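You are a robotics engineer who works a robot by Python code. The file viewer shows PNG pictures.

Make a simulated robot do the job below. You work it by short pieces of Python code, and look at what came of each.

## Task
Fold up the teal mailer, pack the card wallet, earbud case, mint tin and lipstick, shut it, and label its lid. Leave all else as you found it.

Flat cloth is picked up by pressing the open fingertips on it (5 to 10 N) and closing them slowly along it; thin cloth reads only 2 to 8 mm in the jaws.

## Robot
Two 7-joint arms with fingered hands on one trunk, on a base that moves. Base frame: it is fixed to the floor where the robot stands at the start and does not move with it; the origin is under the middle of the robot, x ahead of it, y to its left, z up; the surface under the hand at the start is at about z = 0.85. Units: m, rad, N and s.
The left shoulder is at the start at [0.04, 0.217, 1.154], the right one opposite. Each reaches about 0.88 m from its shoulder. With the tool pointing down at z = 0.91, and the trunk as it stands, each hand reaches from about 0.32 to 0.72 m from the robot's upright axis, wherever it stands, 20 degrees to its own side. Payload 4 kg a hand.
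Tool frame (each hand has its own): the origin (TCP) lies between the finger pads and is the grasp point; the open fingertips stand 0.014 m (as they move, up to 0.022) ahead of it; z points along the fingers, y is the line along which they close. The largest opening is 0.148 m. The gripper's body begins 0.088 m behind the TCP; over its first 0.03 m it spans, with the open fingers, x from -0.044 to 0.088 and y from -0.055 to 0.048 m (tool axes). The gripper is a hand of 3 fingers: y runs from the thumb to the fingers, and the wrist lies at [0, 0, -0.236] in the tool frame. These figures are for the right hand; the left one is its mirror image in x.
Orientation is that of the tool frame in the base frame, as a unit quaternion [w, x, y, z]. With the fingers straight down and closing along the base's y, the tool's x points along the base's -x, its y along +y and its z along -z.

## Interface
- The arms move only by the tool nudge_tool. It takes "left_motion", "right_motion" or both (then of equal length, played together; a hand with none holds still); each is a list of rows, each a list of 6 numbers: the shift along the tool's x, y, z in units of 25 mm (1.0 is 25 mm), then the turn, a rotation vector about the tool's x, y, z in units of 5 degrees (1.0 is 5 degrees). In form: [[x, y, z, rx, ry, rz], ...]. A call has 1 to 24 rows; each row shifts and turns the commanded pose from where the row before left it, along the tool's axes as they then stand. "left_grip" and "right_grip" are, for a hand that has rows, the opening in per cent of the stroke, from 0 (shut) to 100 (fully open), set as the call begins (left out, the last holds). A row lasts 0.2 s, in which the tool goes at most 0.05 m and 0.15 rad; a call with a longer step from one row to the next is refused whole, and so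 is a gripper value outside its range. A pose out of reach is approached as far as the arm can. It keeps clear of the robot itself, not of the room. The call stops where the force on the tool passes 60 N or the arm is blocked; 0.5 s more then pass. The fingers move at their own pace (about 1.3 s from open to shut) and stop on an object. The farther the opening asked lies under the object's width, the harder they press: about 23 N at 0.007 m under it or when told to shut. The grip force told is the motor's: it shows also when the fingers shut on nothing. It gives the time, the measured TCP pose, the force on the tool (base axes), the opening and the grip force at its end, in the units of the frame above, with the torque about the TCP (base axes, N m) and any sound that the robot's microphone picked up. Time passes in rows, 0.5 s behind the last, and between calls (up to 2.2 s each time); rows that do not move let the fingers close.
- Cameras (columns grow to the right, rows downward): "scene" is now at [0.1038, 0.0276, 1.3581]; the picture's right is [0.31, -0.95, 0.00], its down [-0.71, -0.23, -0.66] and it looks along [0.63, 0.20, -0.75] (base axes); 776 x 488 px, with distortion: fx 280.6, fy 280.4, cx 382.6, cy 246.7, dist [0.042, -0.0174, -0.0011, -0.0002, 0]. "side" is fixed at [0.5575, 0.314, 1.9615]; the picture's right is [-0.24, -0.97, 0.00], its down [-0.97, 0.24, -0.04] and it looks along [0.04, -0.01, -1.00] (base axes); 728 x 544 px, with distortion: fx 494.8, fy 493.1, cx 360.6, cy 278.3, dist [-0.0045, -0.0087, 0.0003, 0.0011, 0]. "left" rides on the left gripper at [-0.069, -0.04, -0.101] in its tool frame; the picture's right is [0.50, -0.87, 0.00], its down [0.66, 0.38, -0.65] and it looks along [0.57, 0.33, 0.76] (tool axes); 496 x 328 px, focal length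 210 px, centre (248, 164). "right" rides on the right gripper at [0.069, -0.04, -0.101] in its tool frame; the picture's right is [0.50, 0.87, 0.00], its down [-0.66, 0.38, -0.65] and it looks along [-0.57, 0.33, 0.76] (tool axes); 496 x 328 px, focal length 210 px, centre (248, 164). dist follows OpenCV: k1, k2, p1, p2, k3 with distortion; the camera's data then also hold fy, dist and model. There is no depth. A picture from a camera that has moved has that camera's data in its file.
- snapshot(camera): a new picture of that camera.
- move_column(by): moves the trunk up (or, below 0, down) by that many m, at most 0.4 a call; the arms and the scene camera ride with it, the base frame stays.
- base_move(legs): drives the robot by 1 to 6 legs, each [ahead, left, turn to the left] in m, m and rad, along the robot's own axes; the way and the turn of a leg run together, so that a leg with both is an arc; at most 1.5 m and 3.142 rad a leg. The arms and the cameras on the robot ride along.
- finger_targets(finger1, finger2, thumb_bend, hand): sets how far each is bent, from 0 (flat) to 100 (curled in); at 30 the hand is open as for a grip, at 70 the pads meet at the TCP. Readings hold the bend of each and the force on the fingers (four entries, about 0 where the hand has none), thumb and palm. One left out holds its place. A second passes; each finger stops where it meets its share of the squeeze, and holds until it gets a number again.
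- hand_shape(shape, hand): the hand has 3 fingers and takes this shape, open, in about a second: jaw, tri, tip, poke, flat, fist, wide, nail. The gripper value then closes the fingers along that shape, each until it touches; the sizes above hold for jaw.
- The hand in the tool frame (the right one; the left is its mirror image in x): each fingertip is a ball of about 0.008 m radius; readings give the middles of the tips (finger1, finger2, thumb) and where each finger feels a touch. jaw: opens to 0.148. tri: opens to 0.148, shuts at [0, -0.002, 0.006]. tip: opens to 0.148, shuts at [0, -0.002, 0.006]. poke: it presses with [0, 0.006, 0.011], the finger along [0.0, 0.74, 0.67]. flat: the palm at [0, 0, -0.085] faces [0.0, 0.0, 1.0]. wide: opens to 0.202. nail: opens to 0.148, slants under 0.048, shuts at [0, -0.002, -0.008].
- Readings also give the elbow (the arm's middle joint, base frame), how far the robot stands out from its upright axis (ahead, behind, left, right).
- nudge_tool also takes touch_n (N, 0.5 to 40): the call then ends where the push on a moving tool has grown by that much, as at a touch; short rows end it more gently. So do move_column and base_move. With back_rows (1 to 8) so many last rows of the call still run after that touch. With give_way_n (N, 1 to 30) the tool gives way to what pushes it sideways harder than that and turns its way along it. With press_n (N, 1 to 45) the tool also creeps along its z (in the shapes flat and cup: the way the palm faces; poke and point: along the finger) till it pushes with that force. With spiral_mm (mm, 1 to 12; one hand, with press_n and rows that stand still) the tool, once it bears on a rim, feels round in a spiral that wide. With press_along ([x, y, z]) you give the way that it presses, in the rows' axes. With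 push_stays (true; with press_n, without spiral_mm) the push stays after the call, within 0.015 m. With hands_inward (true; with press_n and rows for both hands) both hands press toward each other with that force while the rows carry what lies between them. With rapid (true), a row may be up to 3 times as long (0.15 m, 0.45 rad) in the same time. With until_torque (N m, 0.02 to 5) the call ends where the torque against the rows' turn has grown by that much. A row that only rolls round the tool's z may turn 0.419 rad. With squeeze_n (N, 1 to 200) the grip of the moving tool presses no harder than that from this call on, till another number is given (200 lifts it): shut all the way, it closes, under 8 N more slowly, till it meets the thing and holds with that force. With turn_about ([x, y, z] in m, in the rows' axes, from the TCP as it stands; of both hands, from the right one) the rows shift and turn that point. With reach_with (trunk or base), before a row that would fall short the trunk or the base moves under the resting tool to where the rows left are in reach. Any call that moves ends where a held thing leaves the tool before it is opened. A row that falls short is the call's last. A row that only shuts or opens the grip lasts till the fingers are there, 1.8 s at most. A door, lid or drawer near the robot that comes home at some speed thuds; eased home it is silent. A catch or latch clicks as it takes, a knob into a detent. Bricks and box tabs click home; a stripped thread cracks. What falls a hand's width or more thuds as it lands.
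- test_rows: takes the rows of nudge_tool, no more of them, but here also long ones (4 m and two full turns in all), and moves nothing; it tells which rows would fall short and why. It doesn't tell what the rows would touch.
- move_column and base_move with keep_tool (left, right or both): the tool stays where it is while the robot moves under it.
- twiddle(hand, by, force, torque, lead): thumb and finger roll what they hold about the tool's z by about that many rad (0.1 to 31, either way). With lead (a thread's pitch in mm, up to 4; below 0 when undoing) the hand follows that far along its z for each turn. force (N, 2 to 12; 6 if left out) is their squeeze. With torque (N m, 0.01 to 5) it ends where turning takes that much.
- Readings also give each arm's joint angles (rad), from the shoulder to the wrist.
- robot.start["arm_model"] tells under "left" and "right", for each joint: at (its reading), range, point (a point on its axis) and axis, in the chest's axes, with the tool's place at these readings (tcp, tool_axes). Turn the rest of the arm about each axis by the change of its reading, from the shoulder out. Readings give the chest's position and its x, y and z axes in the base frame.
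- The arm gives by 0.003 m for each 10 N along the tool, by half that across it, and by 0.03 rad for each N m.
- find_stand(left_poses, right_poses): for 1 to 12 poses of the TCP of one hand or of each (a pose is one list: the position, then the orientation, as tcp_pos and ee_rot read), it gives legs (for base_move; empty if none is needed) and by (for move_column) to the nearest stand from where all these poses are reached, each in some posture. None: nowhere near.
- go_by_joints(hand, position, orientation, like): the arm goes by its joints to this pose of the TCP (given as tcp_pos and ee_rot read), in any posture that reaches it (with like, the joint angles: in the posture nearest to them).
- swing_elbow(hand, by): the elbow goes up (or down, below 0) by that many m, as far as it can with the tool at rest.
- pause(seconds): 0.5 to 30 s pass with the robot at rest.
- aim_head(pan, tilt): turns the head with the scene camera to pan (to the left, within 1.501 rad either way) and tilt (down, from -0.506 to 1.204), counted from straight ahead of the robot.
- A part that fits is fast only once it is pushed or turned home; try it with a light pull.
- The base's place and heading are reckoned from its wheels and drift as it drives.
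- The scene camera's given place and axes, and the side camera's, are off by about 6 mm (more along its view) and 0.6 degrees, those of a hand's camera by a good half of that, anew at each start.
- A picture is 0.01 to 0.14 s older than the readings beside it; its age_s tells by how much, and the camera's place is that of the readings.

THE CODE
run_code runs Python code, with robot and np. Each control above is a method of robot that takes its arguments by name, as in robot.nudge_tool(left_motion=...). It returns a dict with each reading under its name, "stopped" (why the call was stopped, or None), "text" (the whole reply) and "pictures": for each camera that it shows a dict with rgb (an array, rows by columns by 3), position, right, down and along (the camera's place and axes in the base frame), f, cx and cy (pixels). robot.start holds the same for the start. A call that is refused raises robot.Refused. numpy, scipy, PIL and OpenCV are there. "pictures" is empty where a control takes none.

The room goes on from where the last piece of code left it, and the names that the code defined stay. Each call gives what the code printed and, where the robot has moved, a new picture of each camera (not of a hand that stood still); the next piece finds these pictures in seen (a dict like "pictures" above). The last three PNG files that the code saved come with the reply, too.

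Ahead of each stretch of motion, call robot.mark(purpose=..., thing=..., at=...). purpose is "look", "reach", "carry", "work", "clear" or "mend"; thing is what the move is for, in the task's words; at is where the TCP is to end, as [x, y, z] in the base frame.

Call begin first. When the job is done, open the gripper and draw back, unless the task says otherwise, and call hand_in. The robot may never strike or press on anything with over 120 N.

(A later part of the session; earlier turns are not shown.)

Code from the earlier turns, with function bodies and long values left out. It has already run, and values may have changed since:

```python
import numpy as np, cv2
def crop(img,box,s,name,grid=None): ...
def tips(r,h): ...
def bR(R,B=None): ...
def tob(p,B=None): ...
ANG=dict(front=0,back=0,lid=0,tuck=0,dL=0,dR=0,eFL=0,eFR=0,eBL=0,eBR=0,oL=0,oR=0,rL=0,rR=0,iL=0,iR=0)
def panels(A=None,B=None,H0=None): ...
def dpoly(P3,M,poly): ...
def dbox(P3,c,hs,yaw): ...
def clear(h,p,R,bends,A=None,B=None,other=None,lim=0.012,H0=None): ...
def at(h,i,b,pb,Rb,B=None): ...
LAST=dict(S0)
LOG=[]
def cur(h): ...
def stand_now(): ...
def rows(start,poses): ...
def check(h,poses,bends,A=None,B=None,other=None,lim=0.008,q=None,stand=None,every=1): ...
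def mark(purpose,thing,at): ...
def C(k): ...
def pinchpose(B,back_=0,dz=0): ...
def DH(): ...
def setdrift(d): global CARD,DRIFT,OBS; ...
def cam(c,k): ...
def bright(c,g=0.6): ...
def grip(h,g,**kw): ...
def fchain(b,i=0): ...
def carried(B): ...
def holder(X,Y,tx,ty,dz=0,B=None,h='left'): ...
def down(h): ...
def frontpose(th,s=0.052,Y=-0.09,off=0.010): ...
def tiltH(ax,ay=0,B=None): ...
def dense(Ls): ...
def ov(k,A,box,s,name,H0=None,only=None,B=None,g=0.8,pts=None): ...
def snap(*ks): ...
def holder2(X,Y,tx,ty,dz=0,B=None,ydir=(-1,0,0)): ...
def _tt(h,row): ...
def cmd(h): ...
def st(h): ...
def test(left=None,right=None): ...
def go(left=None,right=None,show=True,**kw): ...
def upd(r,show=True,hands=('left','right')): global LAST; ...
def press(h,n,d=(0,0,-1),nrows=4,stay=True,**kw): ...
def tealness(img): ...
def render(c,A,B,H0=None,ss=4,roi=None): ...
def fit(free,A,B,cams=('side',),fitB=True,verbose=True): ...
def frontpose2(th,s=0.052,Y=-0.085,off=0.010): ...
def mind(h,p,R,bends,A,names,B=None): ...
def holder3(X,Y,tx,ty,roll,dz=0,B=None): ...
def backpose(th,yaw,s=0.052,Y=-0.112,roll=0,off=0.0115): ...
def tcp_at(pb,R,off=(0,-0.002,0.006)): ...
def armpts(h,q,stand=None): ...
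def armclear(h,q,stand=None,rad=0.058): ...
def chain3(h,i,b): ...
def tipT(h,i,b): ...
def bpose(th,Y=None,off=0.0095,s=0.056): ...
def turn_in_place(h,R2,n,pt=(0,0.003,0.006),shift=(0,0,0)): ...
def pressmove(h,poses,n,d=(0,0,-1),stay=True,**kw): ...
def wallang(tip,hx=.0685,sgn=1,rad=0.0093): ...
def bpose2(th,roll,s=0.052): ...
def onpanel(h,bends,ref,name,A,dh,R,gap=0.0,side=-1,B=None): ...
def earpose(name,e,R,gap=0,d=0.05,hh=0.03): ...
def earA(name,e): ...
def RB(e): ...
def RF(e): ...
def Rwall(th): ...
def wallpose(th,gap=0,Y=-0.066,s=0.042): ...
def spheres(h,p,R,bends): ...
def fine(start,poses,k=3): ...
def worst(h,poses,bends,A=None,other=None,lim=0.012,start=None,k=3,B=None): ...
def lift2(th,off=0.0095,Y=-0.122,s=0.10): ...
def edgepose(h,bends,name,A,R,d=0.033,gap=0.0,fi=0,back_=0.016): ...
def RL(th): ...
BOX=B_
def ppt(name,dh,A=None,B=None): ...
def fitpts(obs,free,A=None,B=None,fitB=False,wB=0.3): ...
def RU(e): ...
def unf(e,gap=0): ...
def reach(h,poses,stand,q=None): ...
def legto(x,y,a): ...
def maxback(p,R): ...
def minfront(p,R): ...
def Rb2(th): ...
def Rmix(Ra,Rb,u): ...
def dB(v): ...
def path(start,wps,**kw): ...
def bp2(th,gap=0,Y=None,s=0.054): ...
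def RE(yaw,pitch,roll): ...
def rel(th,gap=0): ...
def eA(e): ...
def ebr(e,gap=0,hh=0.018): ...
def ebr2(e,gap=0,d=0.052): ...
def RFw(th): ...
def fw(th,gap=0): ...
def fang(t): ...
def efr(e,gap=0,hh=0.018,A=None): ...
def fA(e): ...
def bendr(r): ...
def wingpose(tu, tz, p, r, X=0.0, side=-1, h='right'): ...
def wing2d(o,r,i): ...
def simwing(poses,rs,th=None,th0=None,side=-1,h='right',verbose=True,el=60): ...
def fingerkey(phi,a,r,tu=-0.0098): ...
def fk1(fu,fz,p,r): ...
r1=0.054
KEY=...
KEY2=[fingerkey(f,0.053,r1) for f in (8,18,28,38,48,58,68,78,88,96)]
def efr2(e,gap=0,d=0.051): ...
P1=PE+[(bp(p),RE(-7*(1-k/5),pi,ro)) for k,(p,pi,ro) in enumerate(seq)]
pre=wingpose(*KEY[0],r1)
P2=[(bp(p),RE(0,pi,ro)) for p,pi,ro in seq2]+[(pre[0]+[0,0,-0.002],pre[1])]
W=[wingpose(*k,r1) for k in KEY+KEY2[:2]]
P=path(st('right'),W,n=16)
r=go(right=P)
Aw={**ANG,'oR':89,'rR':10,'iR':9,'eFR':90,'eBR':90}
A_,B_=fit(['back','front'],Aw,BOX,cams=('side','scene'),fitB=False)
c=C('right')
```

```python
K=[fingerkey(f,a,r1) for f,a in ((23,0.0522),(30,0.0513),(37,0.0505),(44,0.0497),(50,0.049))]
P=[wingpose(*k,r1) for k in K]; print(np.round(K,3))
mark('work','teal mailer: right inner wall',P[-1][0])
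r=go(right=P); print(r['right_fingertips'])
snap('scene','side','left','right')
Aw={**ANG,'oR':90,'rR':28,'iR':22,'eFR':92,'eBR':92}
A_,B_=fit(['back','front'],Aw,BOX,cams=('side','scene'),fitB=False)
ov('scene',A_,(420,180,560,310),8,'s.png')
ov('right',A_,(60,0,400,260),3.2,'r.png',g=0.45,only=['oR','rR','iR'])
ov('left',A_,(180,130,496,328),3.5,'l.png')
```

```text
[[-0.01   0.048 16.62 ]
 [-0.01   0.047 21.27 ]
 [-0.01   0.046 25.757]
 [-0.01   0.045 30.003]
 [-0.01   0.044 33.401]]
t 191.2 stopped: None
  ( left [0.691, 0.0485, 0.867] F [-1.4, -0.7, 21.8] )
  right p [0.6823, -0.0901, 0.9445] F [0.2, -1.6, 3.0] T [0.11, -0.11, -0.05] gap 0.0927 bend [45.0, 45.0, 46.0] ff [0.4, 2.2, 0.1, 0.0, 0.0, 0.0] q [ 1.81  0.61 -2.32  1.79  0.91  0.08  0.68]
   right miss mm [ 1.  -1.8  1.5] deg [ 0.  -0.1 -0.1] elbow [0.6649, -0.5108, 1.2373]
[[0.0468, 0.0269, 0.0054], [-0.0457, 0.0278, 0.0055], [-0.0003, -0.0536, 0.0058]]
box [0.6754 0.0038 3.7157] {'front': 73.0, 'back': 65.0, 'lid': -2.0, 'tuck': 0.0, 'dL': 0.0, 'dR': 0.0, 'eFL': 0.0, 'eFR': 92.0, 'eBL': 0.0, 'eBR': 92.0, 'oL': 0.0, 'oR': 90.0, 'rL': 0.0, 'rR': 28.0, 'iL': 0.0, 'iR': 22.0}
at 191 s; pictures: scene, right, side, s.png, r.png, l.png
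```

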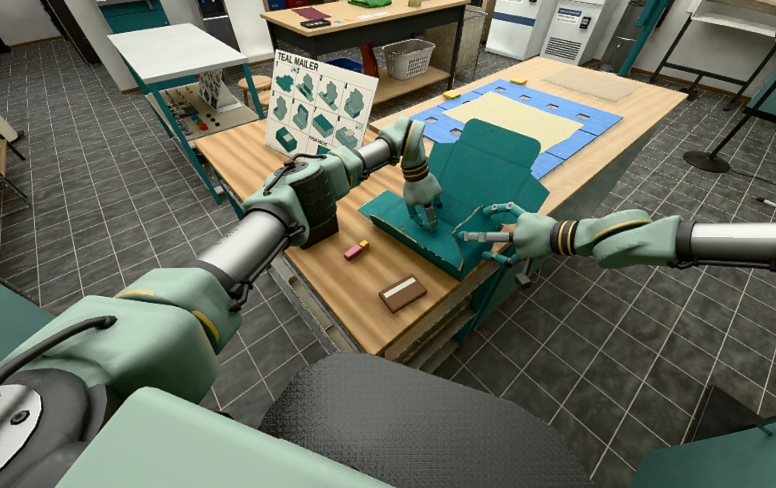

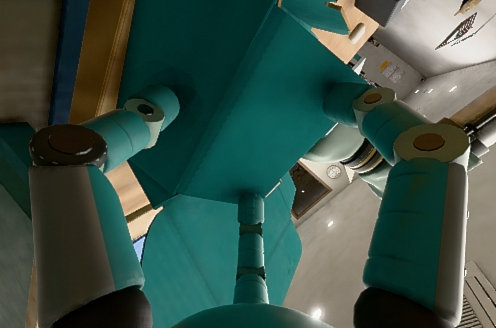

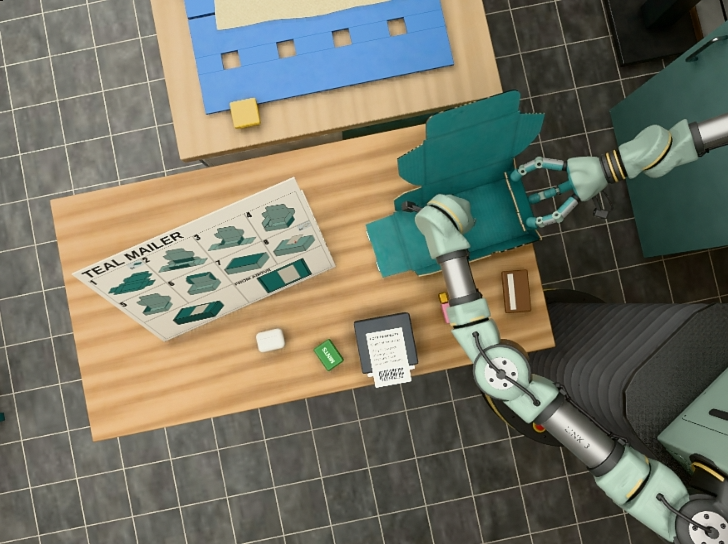

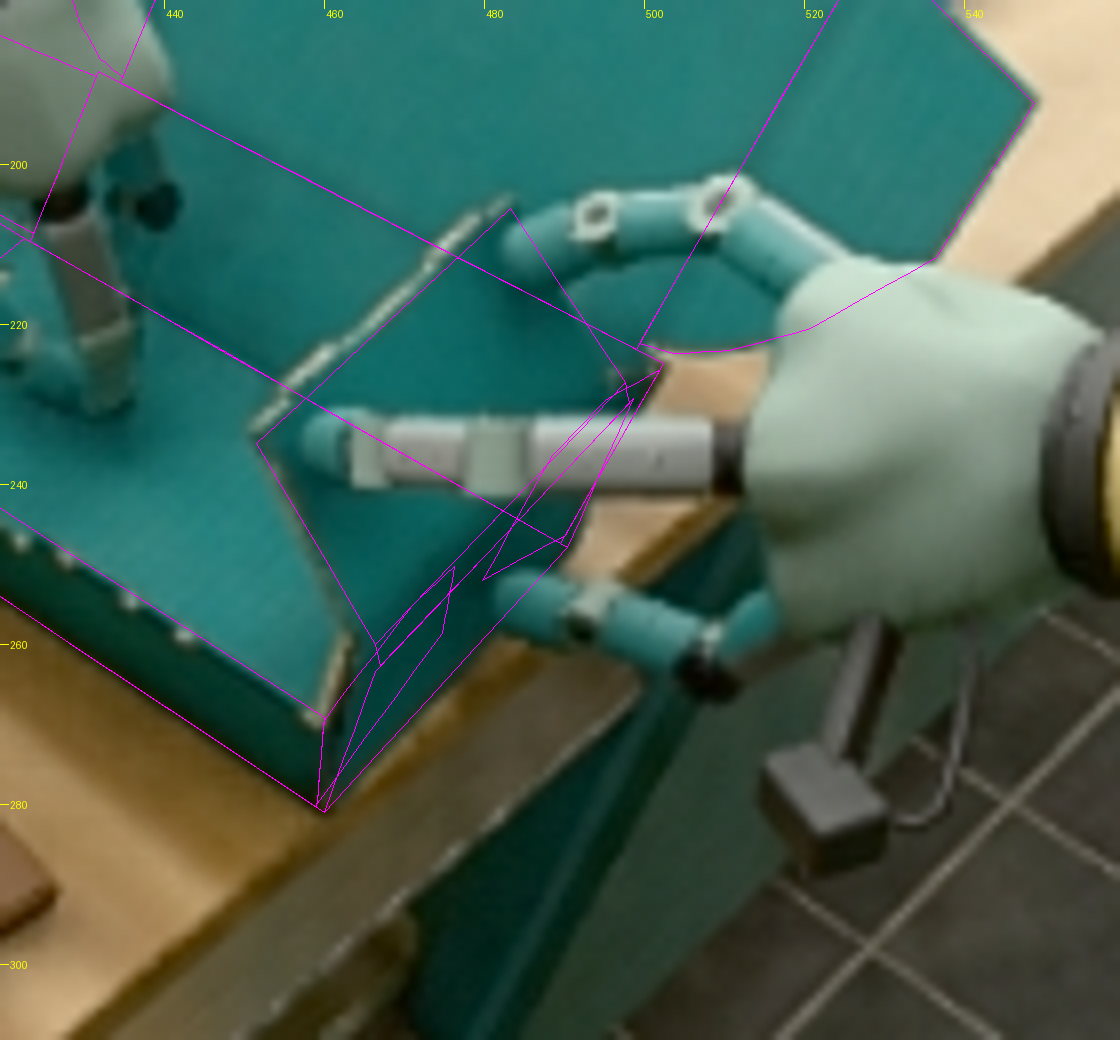

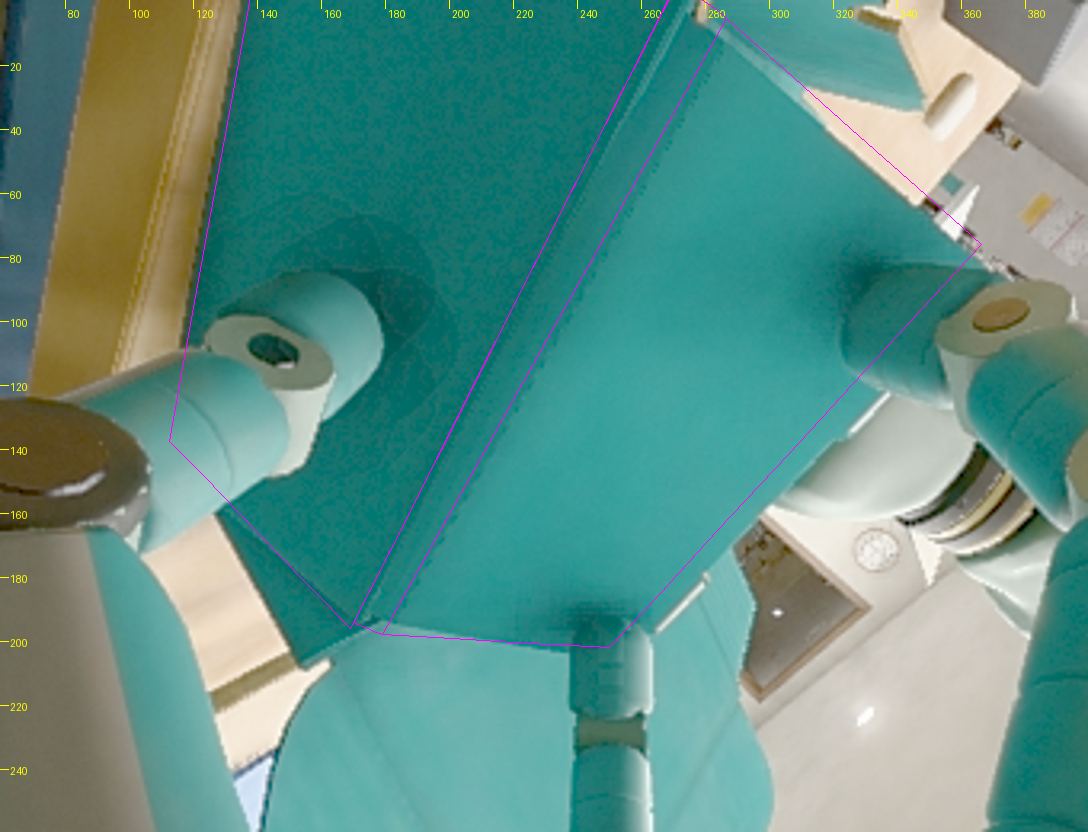

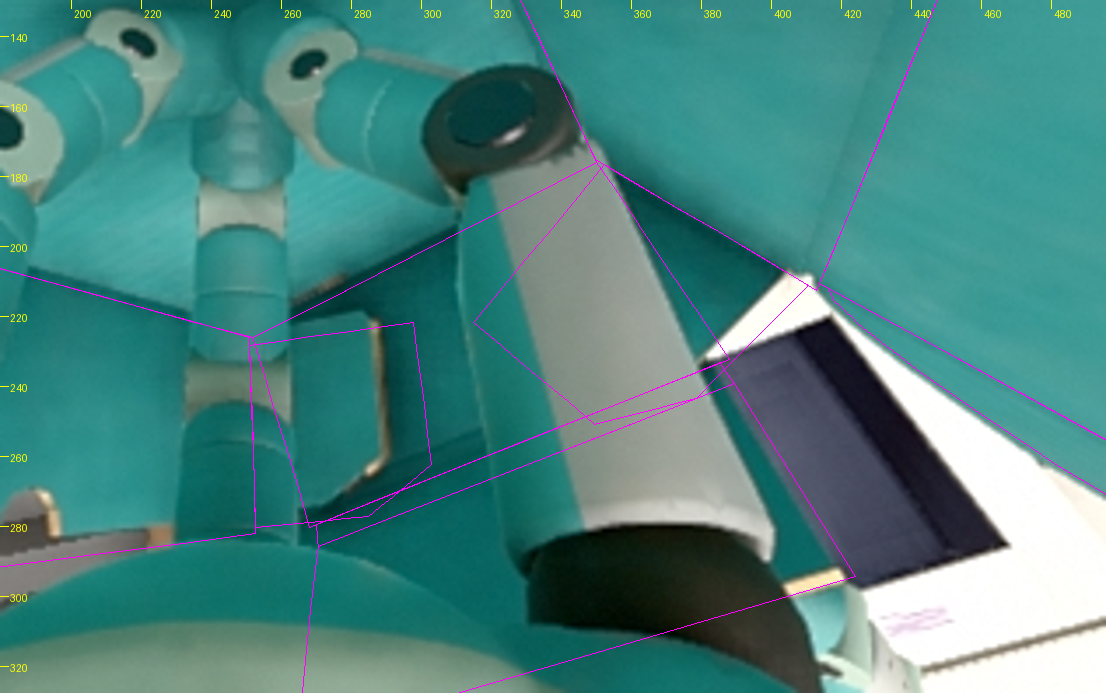

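```python
K=[fingerkey(f,a,r1) for f,a in ((57,0.0487),(65,0.0483),(73,0.048),(81,0.048),(88,0.048),(94,0.048))]
P=[wingpose(*k,r1) for k in K]; print(np.round(K,3))
r=go(right=P); print(r['right_fingertips'])
snap('scene','side','left','right')
Aw={**ANG,'oR':92,'rR':48,'iR':42,'eFR':100,'eBR':100}
A_,B_=fit(['back','front'],Aw,BOX,cams=('side','scene'),fitB=False)
ov('scene',A_,(420,180,560,310),8,'s.png')
ov('right',A_,(60,0,400,260),3.2,'r.png',g=0.45,only=['oR','rR','iR'])
ov('left',A_,(180,130,496,328),3.5,'l.png')
```

```text
[[-0.01   0.043 37.42 ]
 [-0.01   0.041 41.558]
 [-0.01   0.038 45.222]
 [-0.01   0.035 48.499]
 [-0.01   0.031 50.7  ]
 [-0.01   0.027 51.996]]
t 193.1 stopped: None
  ( left [0.6909, 0.0486, 0.867] F [-0.6, 0.0, 20.3] )
  right p [0.6803, -0.075, 0.9214] F [0.2, -1.4, 10.8] T [0.33, 0.13, 0.17] gap 0.0945 bend [44.0, 45.0, 46.0] ff [6.7, 4.3, 0.0, 0.1, 0.0, 0.1] q [ 1.99  0.31 -2.56  1.69 -0.2   0.15  2.02]
   right miss mm [-0.1 -0.7  5.5] deg [ 0.8 -0.3  0. ] elbow [0.6398, -0.4174, 1.3001]
[[0.0476, 0.0291, 0.006], [-0.046, 0.0281, 0.0063], [-0.0003, -0.0536, 0.0058]]
box [0.6754 0.0038 3.7157] {'front': 69.6, 'back': 69.2, 'lid': -2.0, 'tuck': 0.0, 'dL': 0.0, 'dR': 0.0, 'eFL': 0.0, 'eFR': 100.0, 'eBL': 0.0, 'eBR': 100.0, 'oL': 0.0, 'oR': 92.0, 'rL': 0.0, 'rR': 48.0, 'iL': 0.0, 'iR': 42.0}
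at 193 s; pictures: scene, right, side, s.png, r.png, l.png
```

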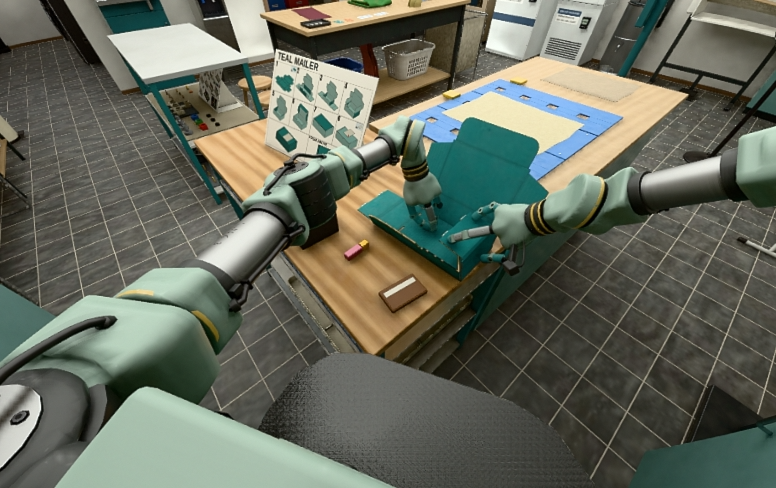

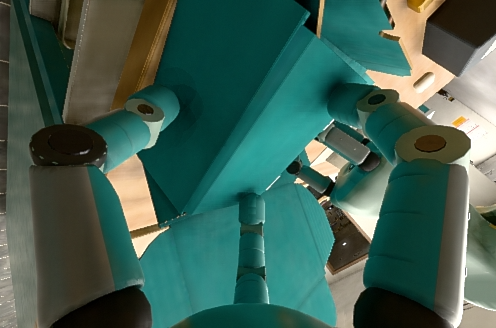

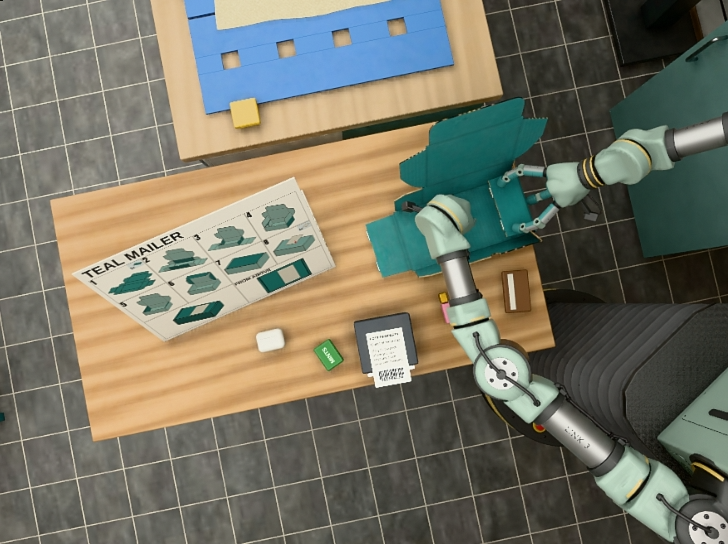

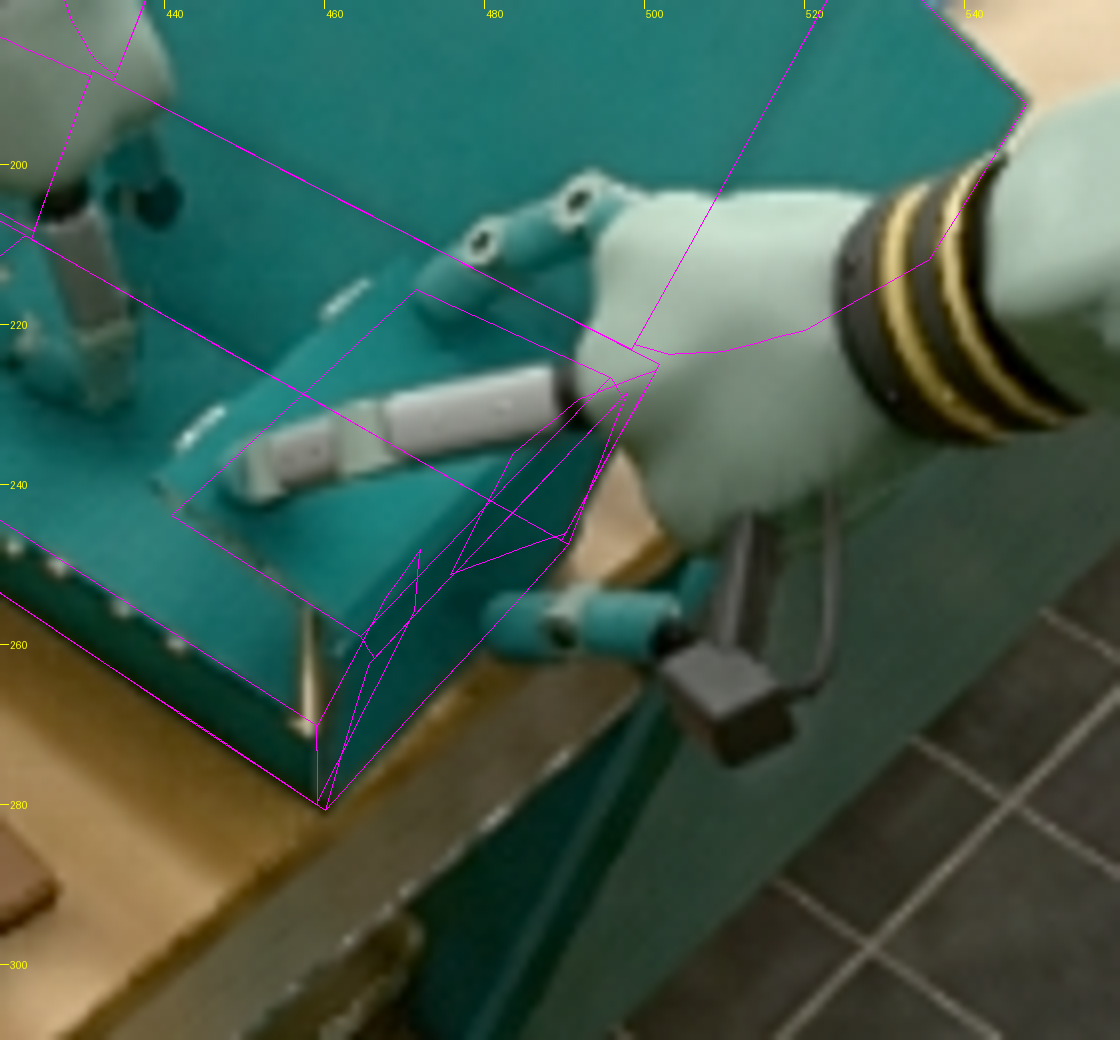

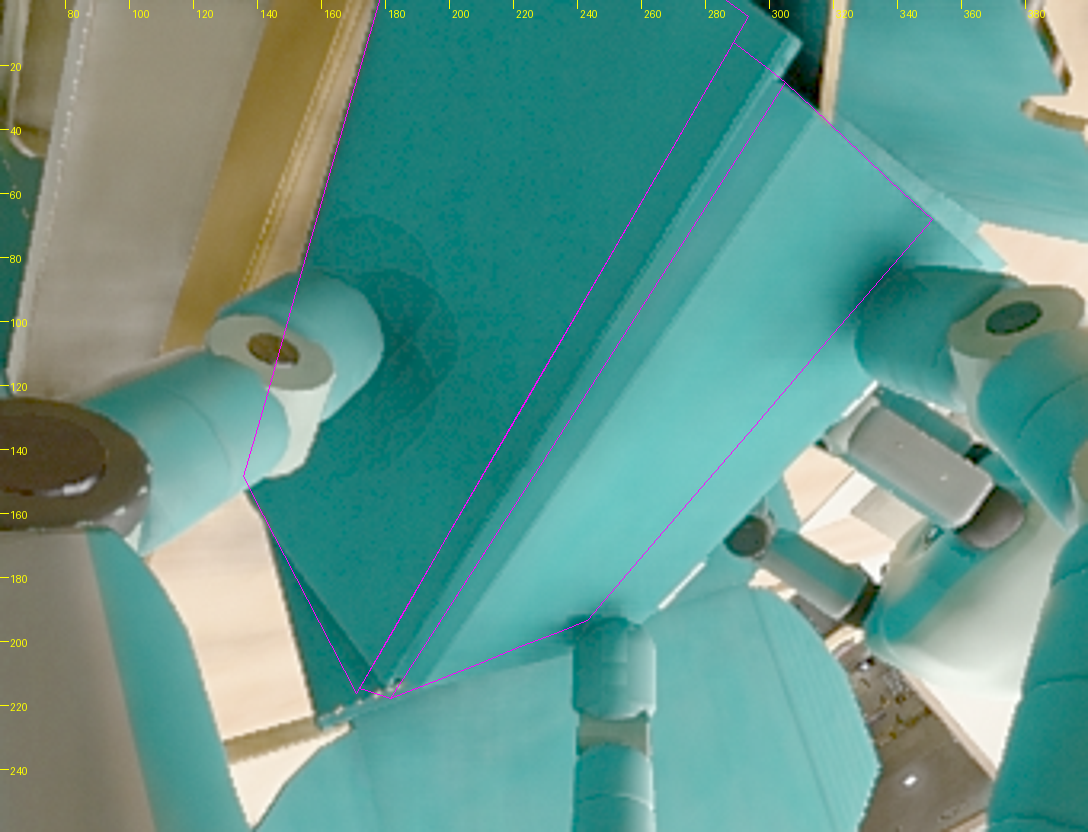

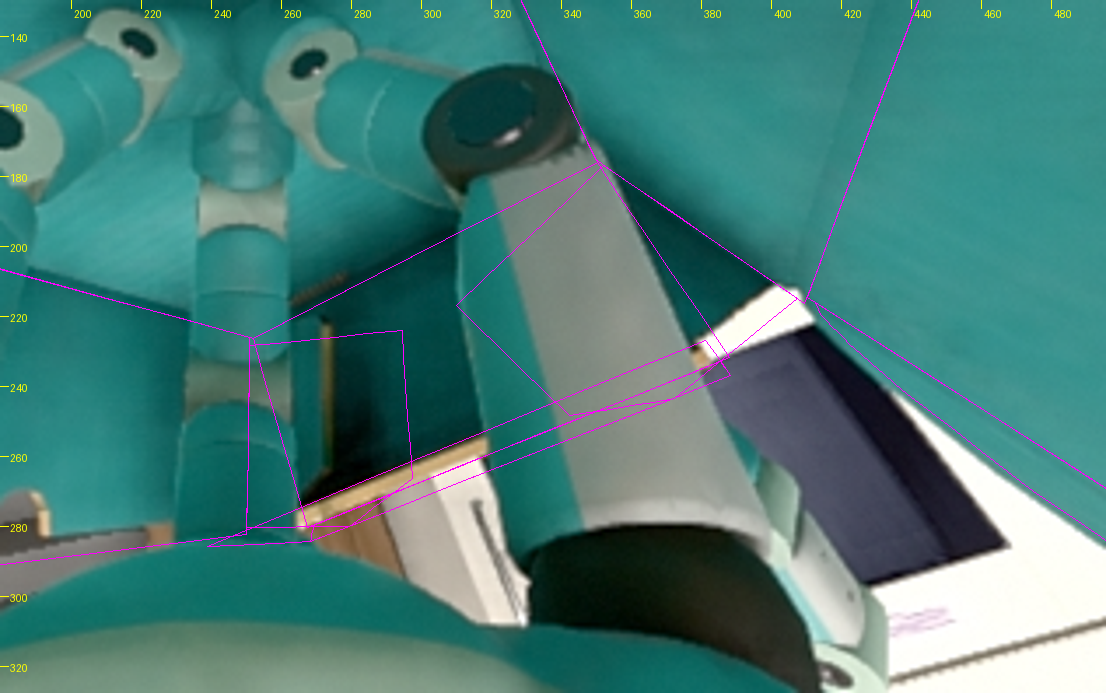

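```python
ANG.update(A_)
for n in ('oR','rR','iR'): print(n,[np.round(np.ravel(tob(ppt(n,q_))),3) for q_ in panels()[n][1]])
obs=[('right','oR',(.066,-.0685),(308,12)),('right','iR',(.062,-.063),(372,82)),('right','oR',(.066,.0685),(180,214)),('right','iR',(0,-.066),(317,35)),
('scene','iR',(.062,-.063),(438.5,239.8))]
A2,_=fitpts(obs,['oR','rR','iR'])
obs=[('left','eFR',(.065,-.003),(272.5,222)),('left','eFR',(.065,-.046),(272.5,263))]
A3,_=fitpts(obs,['eFR'],A2)
ov('right',A3,(60,0,400,260),3.2,'r.png',g=0.45,only=['oR','rR','iR','eFR','eBR'])
ov('side',A3,(480,140,575,250),9,'d.png',only=['oR','rR','iR','eFR','eBR'])
crop(seen['side']['rgb'],(480,140,575,250),9,'d2.png',grid=10)
print([np.round(np.ravel(tob(t)),4) for t in tips(LAST,'right')])
```

```text
oR [array([-0.069, -0.107,  0.001]), array([-0.069, -0.105,  0.067]), array([ 0.068, -0.105,  0.067]), array([ 0.068, -0.107,  0.001])]
rR [array([-0.066, -0.105,  0.067]), array([-0.066, -0.099,  0.071]), array([ 0.066, -0.099,  0.071]), array([ 0.066, -0.105,  0.067])]
iR [array([-0.066, -0.099,  0.071]), array([-0.063, -0.037,  0.069]), array([ 0.063, -0.037,  0.069]), array([ 0.066, -0.099,  0.071])]
{'oR': np.float64(100.0), 'rR': np.float64(25.0), 'iR': np.float64(45.6)} [0.6754 0.0038 3.7157] res [-3.2  2.5 -1.5  1.4  2.1 -2.5 -1.6 -1.7  0.7 -1.2]
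{'eFR': np.float64(129.1)} [0.6754 0.0038 3.7157] res [-0.6 -1.5  0.6  3. ]
[array([-0.0479, -0.0525,  0.0837]), array([ 0.0457, -0.0531,  0.0834]), array([ 0.0004, -0.1171,  0.0323])]
at 193 s; pictures: r.png, d.png, d2.png
```

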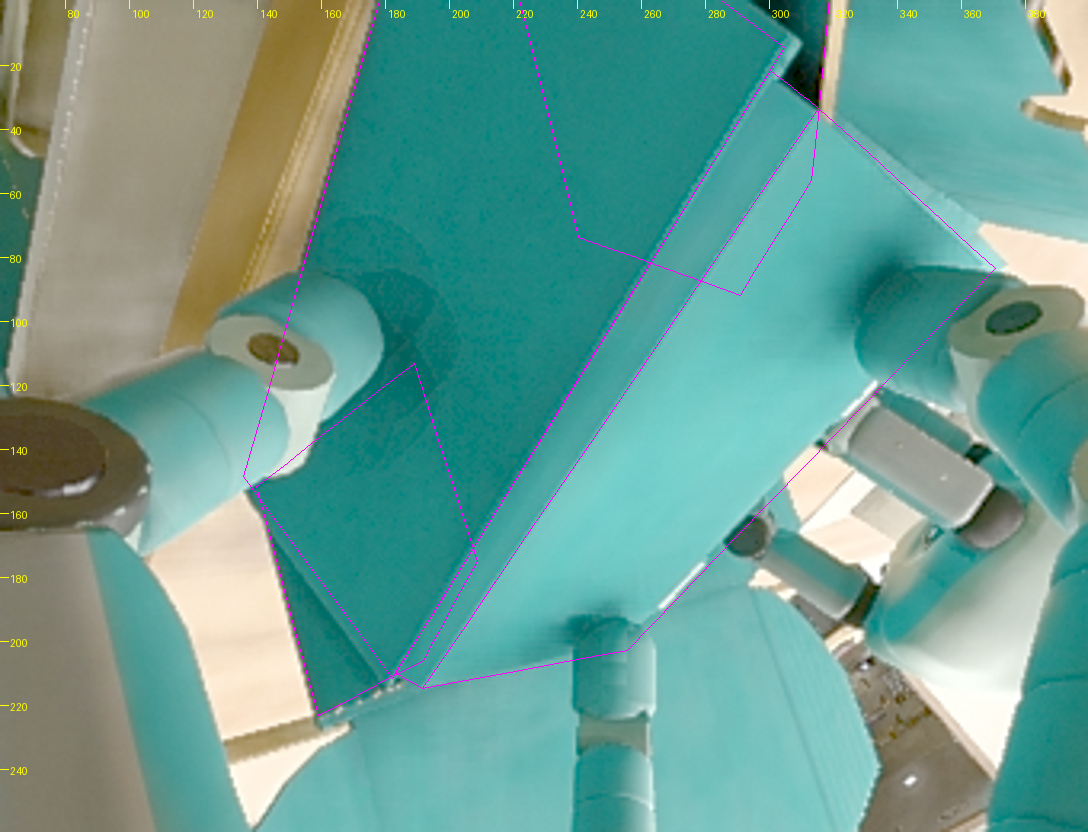

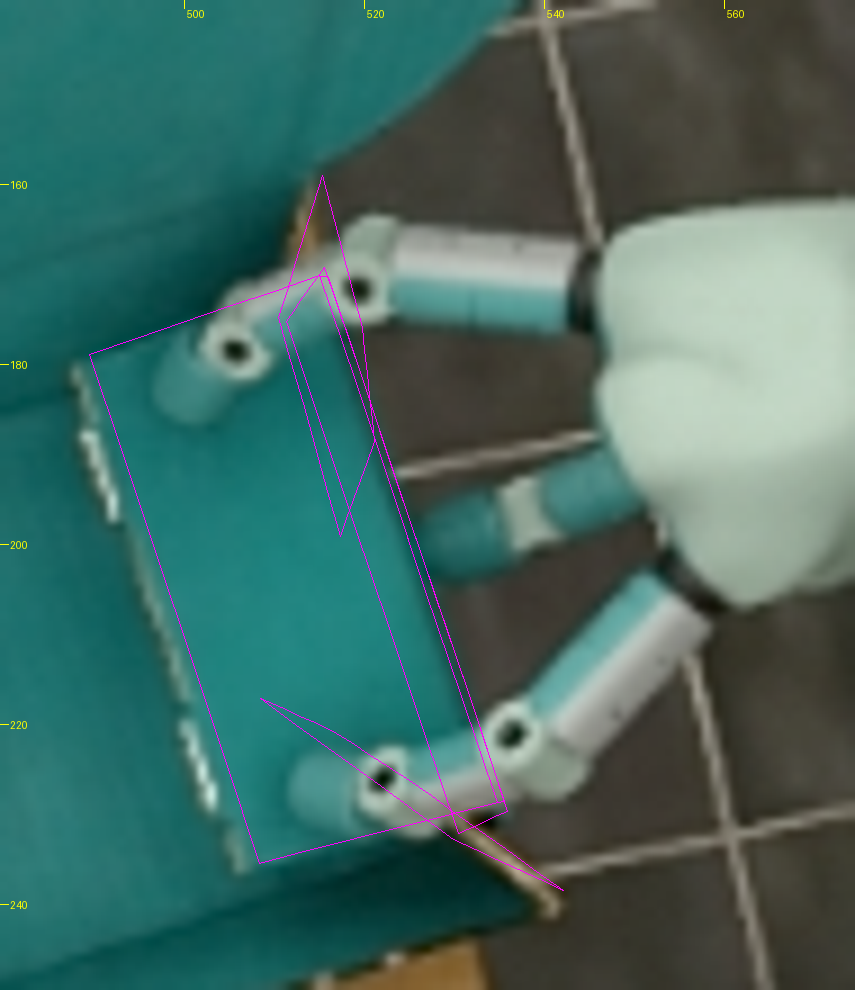

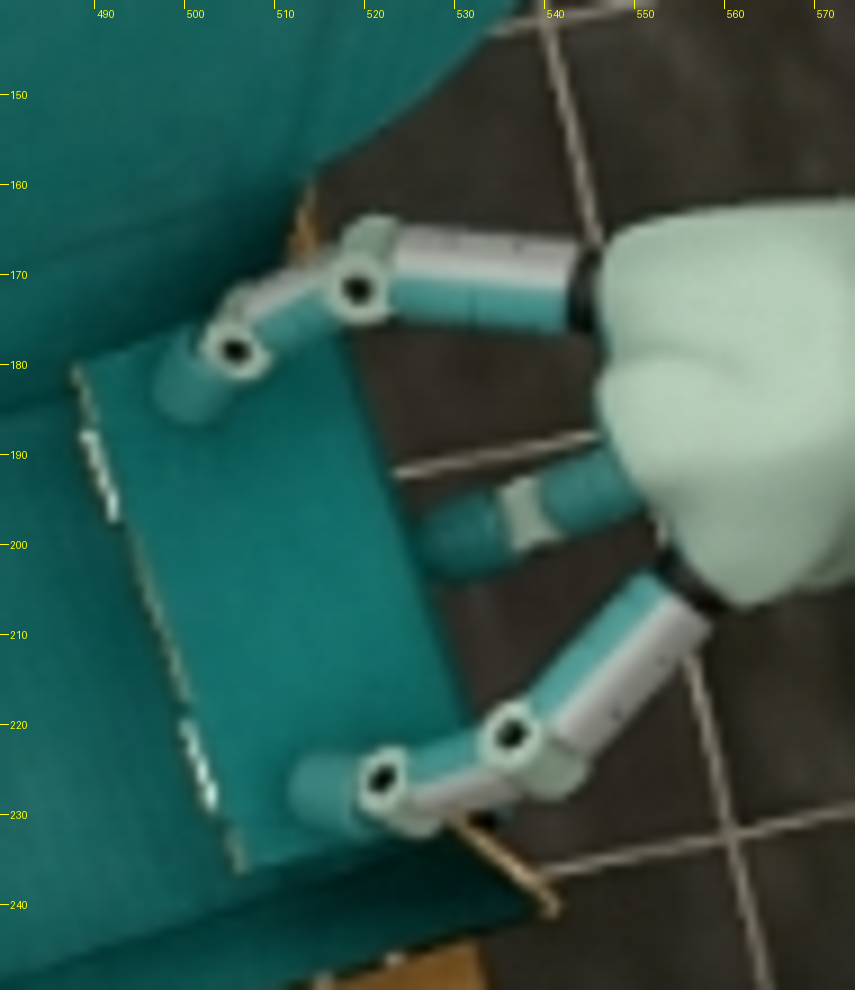

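```python
ANG.update(A3); ANG.update(eBR=125.)
def Fpose(fu,fz,p,r,**kw): return wingpose(*fk1(fu,fz,p,r),r,**kw)
P=[Fpose(*k,r1) for k in [(0.0545,0.083,52),(0.053,0.088,51),(0.049,0.091,50),(0.044,0.093,48),(0.039,0.094,46),(0.035,0.094,44),(0.033,0.094,43)]]
mark('work','teal mailer: right inner wall',P[-1][0])
r=go(right=P); print(r['right_fingertips'])
snap('scene','side','left','right')
Aw={**ANG,'oR':86,'rR':30,'iR':46,'eFR':95,'eBR':95}
A_,B_=fit(['back','front'],Aw,BOX,cams=('side','scene'),fitB=False)
ov('side',A_,(480,140,575,250),9,'d.png',only=['oR','rR','iR','eFR','eBR'])
ov('right',A_,(60,0,400,260),3.2,'r.png',g=0.45,only=['oR','rR','iR'])
ov('left',A_,(180,130,496,328),3.5,'l.png')
```

```text
t 195.2 stopped: None
  ( left [0.691, 0.0485, 0.867] F [-1.6, -0.8, 20.8] )
  right p [0.6805, -0.0942, 0.93] F [-0.4, -0.4, 3.0] T [0.06, -0.06, -0.03] gap 0.091 bend [46.0, 45.0, 46.0] ff [0.3, 1.7, 0.0, 0.1, 0.0, 0.0] q [ 1.92  0.5  -2.44  1.77 -0.24  0.08  1.94]
   right miss mm [-1.1 -1.1  1. ] deg [ 0.2  0.2 -0.1] elbow [0.6598, -0.4765, 1.2691]
[[0.0464, 0.0266, 0.0057], [-0.0462, 0.0276, 0.0061], [-0.0003, -0.0536, 0.0058]]
box [0.6754 0.0038 3.7157] {'front': 69.6, 'back': 66.6, 'lid': -2.0, 'tuck': 0.0, 'dL': 0.0, 'dR': 0.0, 'eFL': 0.0, 'eFR': 95.0, 'eBL': 0.0, 'eBR': 95.0, 'oL': 0.0, 'oR': 86.0, 'rL': 0.0, 'rR': 30.0, 'iL': 0.0, 'iR': 46.0}
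at 195 s; pictures: scene, right, side, d.png, r.png, l.png
```

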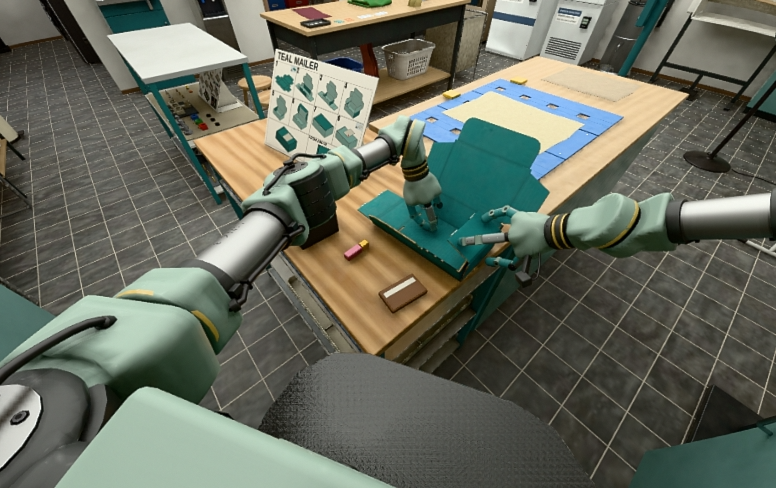

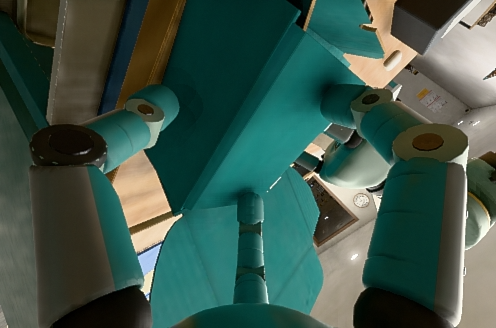

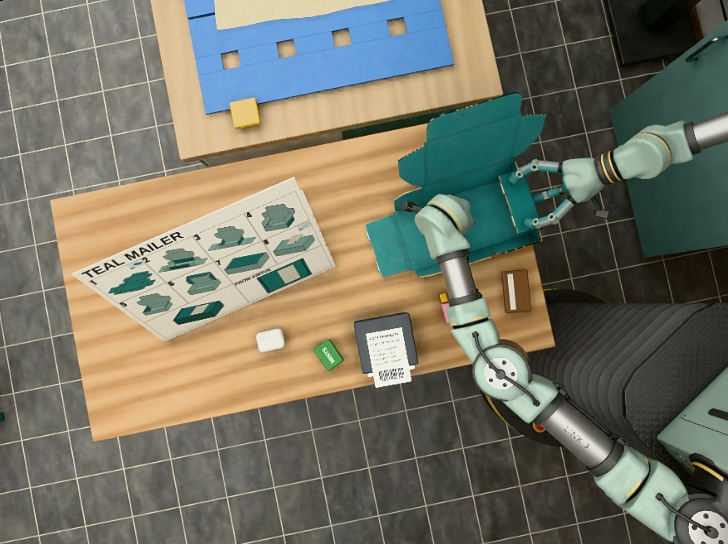

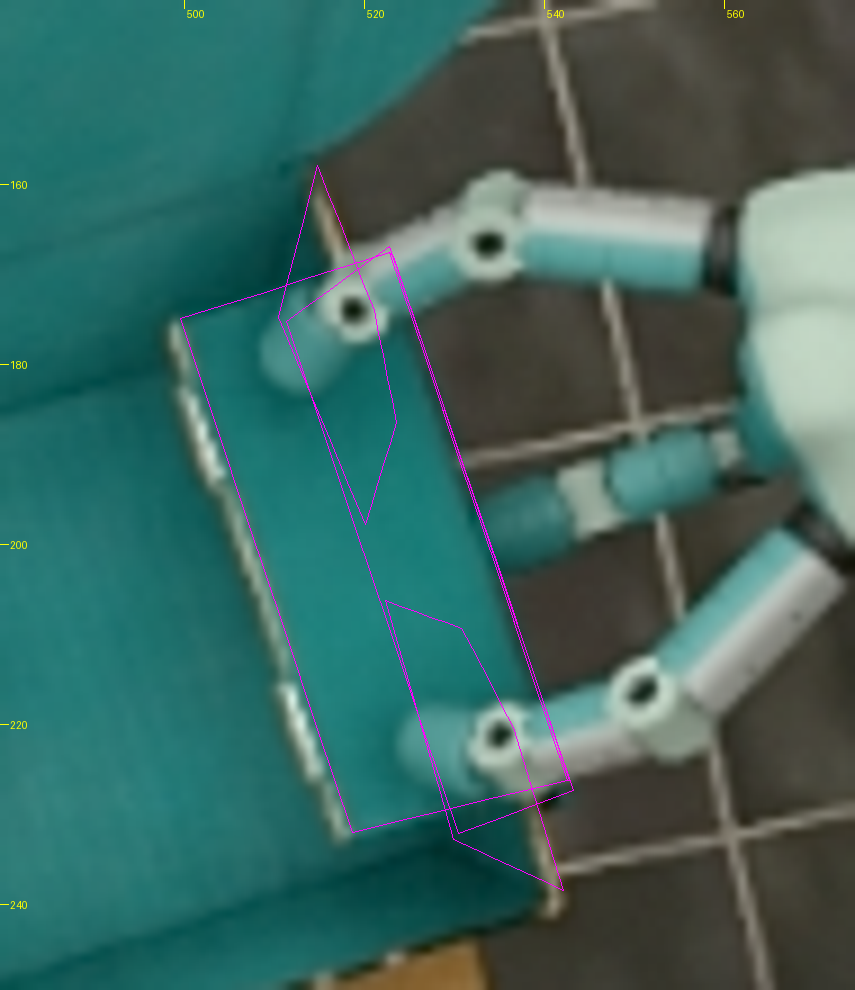

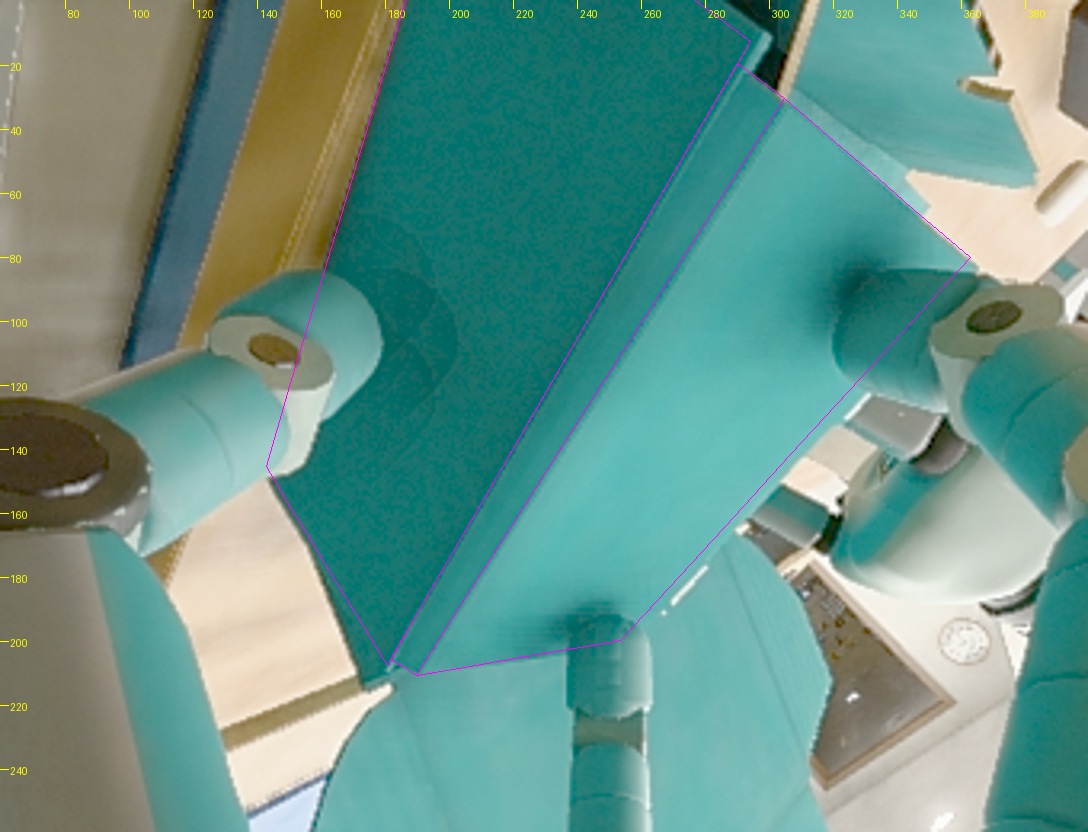

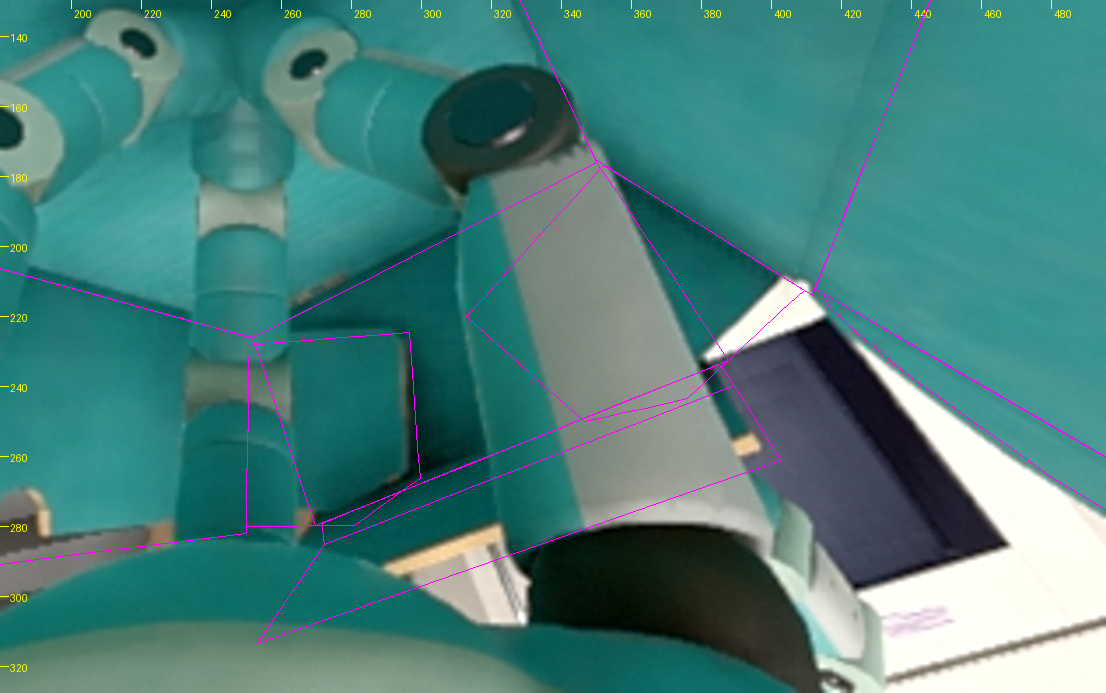

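```python
ANG.update(A_)
r2=0.045
def FP(fu,fz,r,tu=-0.0112):
    p=np.degrees(np.arcsin(min(1,(fu-tu)/(1.5*r)))); return Fpose(fu,fz,p,r)
P=[FP(*k,r2) for k in [(0.033,0.091),(0.0355,0.087),(0.038,0.082),(0.039,0.077),(0.039,0.072),(0.0385,0.068)]]
print([np.round(tob(p),3) for p,R in P],np.round(np.abs(np.array(rows(st('right'),P))).max(0),2))
r=go(right=P,right_grip=50); print(r['right_fingertips'])
snap('scene','side','left','right')
Aw={**ANG,'oR':88,'rR':40,'iR':62,'eFR':95,'eBR':95}
A_,B_=fit(['back','front'],Aw,BOX,cams=('side','scene'),fitB=False)
print([np.round(np.ravel(tob(t)),4) for t in tips(LAST,'right')])
ov('side',A_,(480,140,575,250),9,'d.png',only=['oR','rR','iR','eFR','eBR'])
ov('right',A_,(60,0,400,260),3.2,'r.png',g=0.45,only=['oR','rR','iR'])
ov('left',A_,(180,130,496,328),3.5,'l.png')
```

```text
[array([[ 0.   , -0.094,  0.077]]), array([[ 0.   , -0.092,  0.074]]), array([[ 0.   , -0.09 ,  0.071]]), array([[ 0.   , -0.089,  0.066]]), array([[ 0.   , -0.089,  0.061]]), array([[ 0.   , -0.09 ,  0.057]])] [0.   0.13 0.16 0.6  0.01 0.  ]
t 197.0 stopped: None
  ( left [0.691, 0.0485, 0.8669] F [-3.2, 0.3, 23.1] )
  right p [0.684, -0.0861, 0.9177] F [2.3, -4.5, 18.6] T [0.49, 0.22, 0.04] gap 0.0731 bend [54.0, 52.0, 49.0] ff [12.0, 5.5, 0.1, 0.1, 0.1, 0.0] q [ 1.92  0.42 -2.48  1.72 -0.21  0.09  1.96]
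   right miss mm [ 2.8 -0.5  9.9] deg [ 1.4 -0.1 -0.2] elbow [0.651, -0.4533, 1.2789]
[[0.0308, 0.0265, 0.004], [-0.0321, 0.0281, 0.0051], [-0.0003, -0.0475, 0.0063]]
box [0.6754 0.0038 3.7157] {'front': 69.8, 'back': 70.1, 'lid': -2.0, 'tuck': 0.0, 'dL': 0.0, 'dR': 0.0, 'eFL': 0.0, 'eFR': 95.0, 'eBL': 0.0, 'eBR': 95.0, 'oL': 0.0, 'oR': 88.0, 'rL': 0.0, 'rR': 40.0, 'iL': 0.0, 'iR': 62.0}
[array([-0.028 , -0.0683,  0.0821]), array([ 0.0349, -0.0666,  0.0826]), array([ 0.0031, -0.1201,  0.0292])]
at 197 s; pictures: scene, right, side, d.png, r.png, l.png
```

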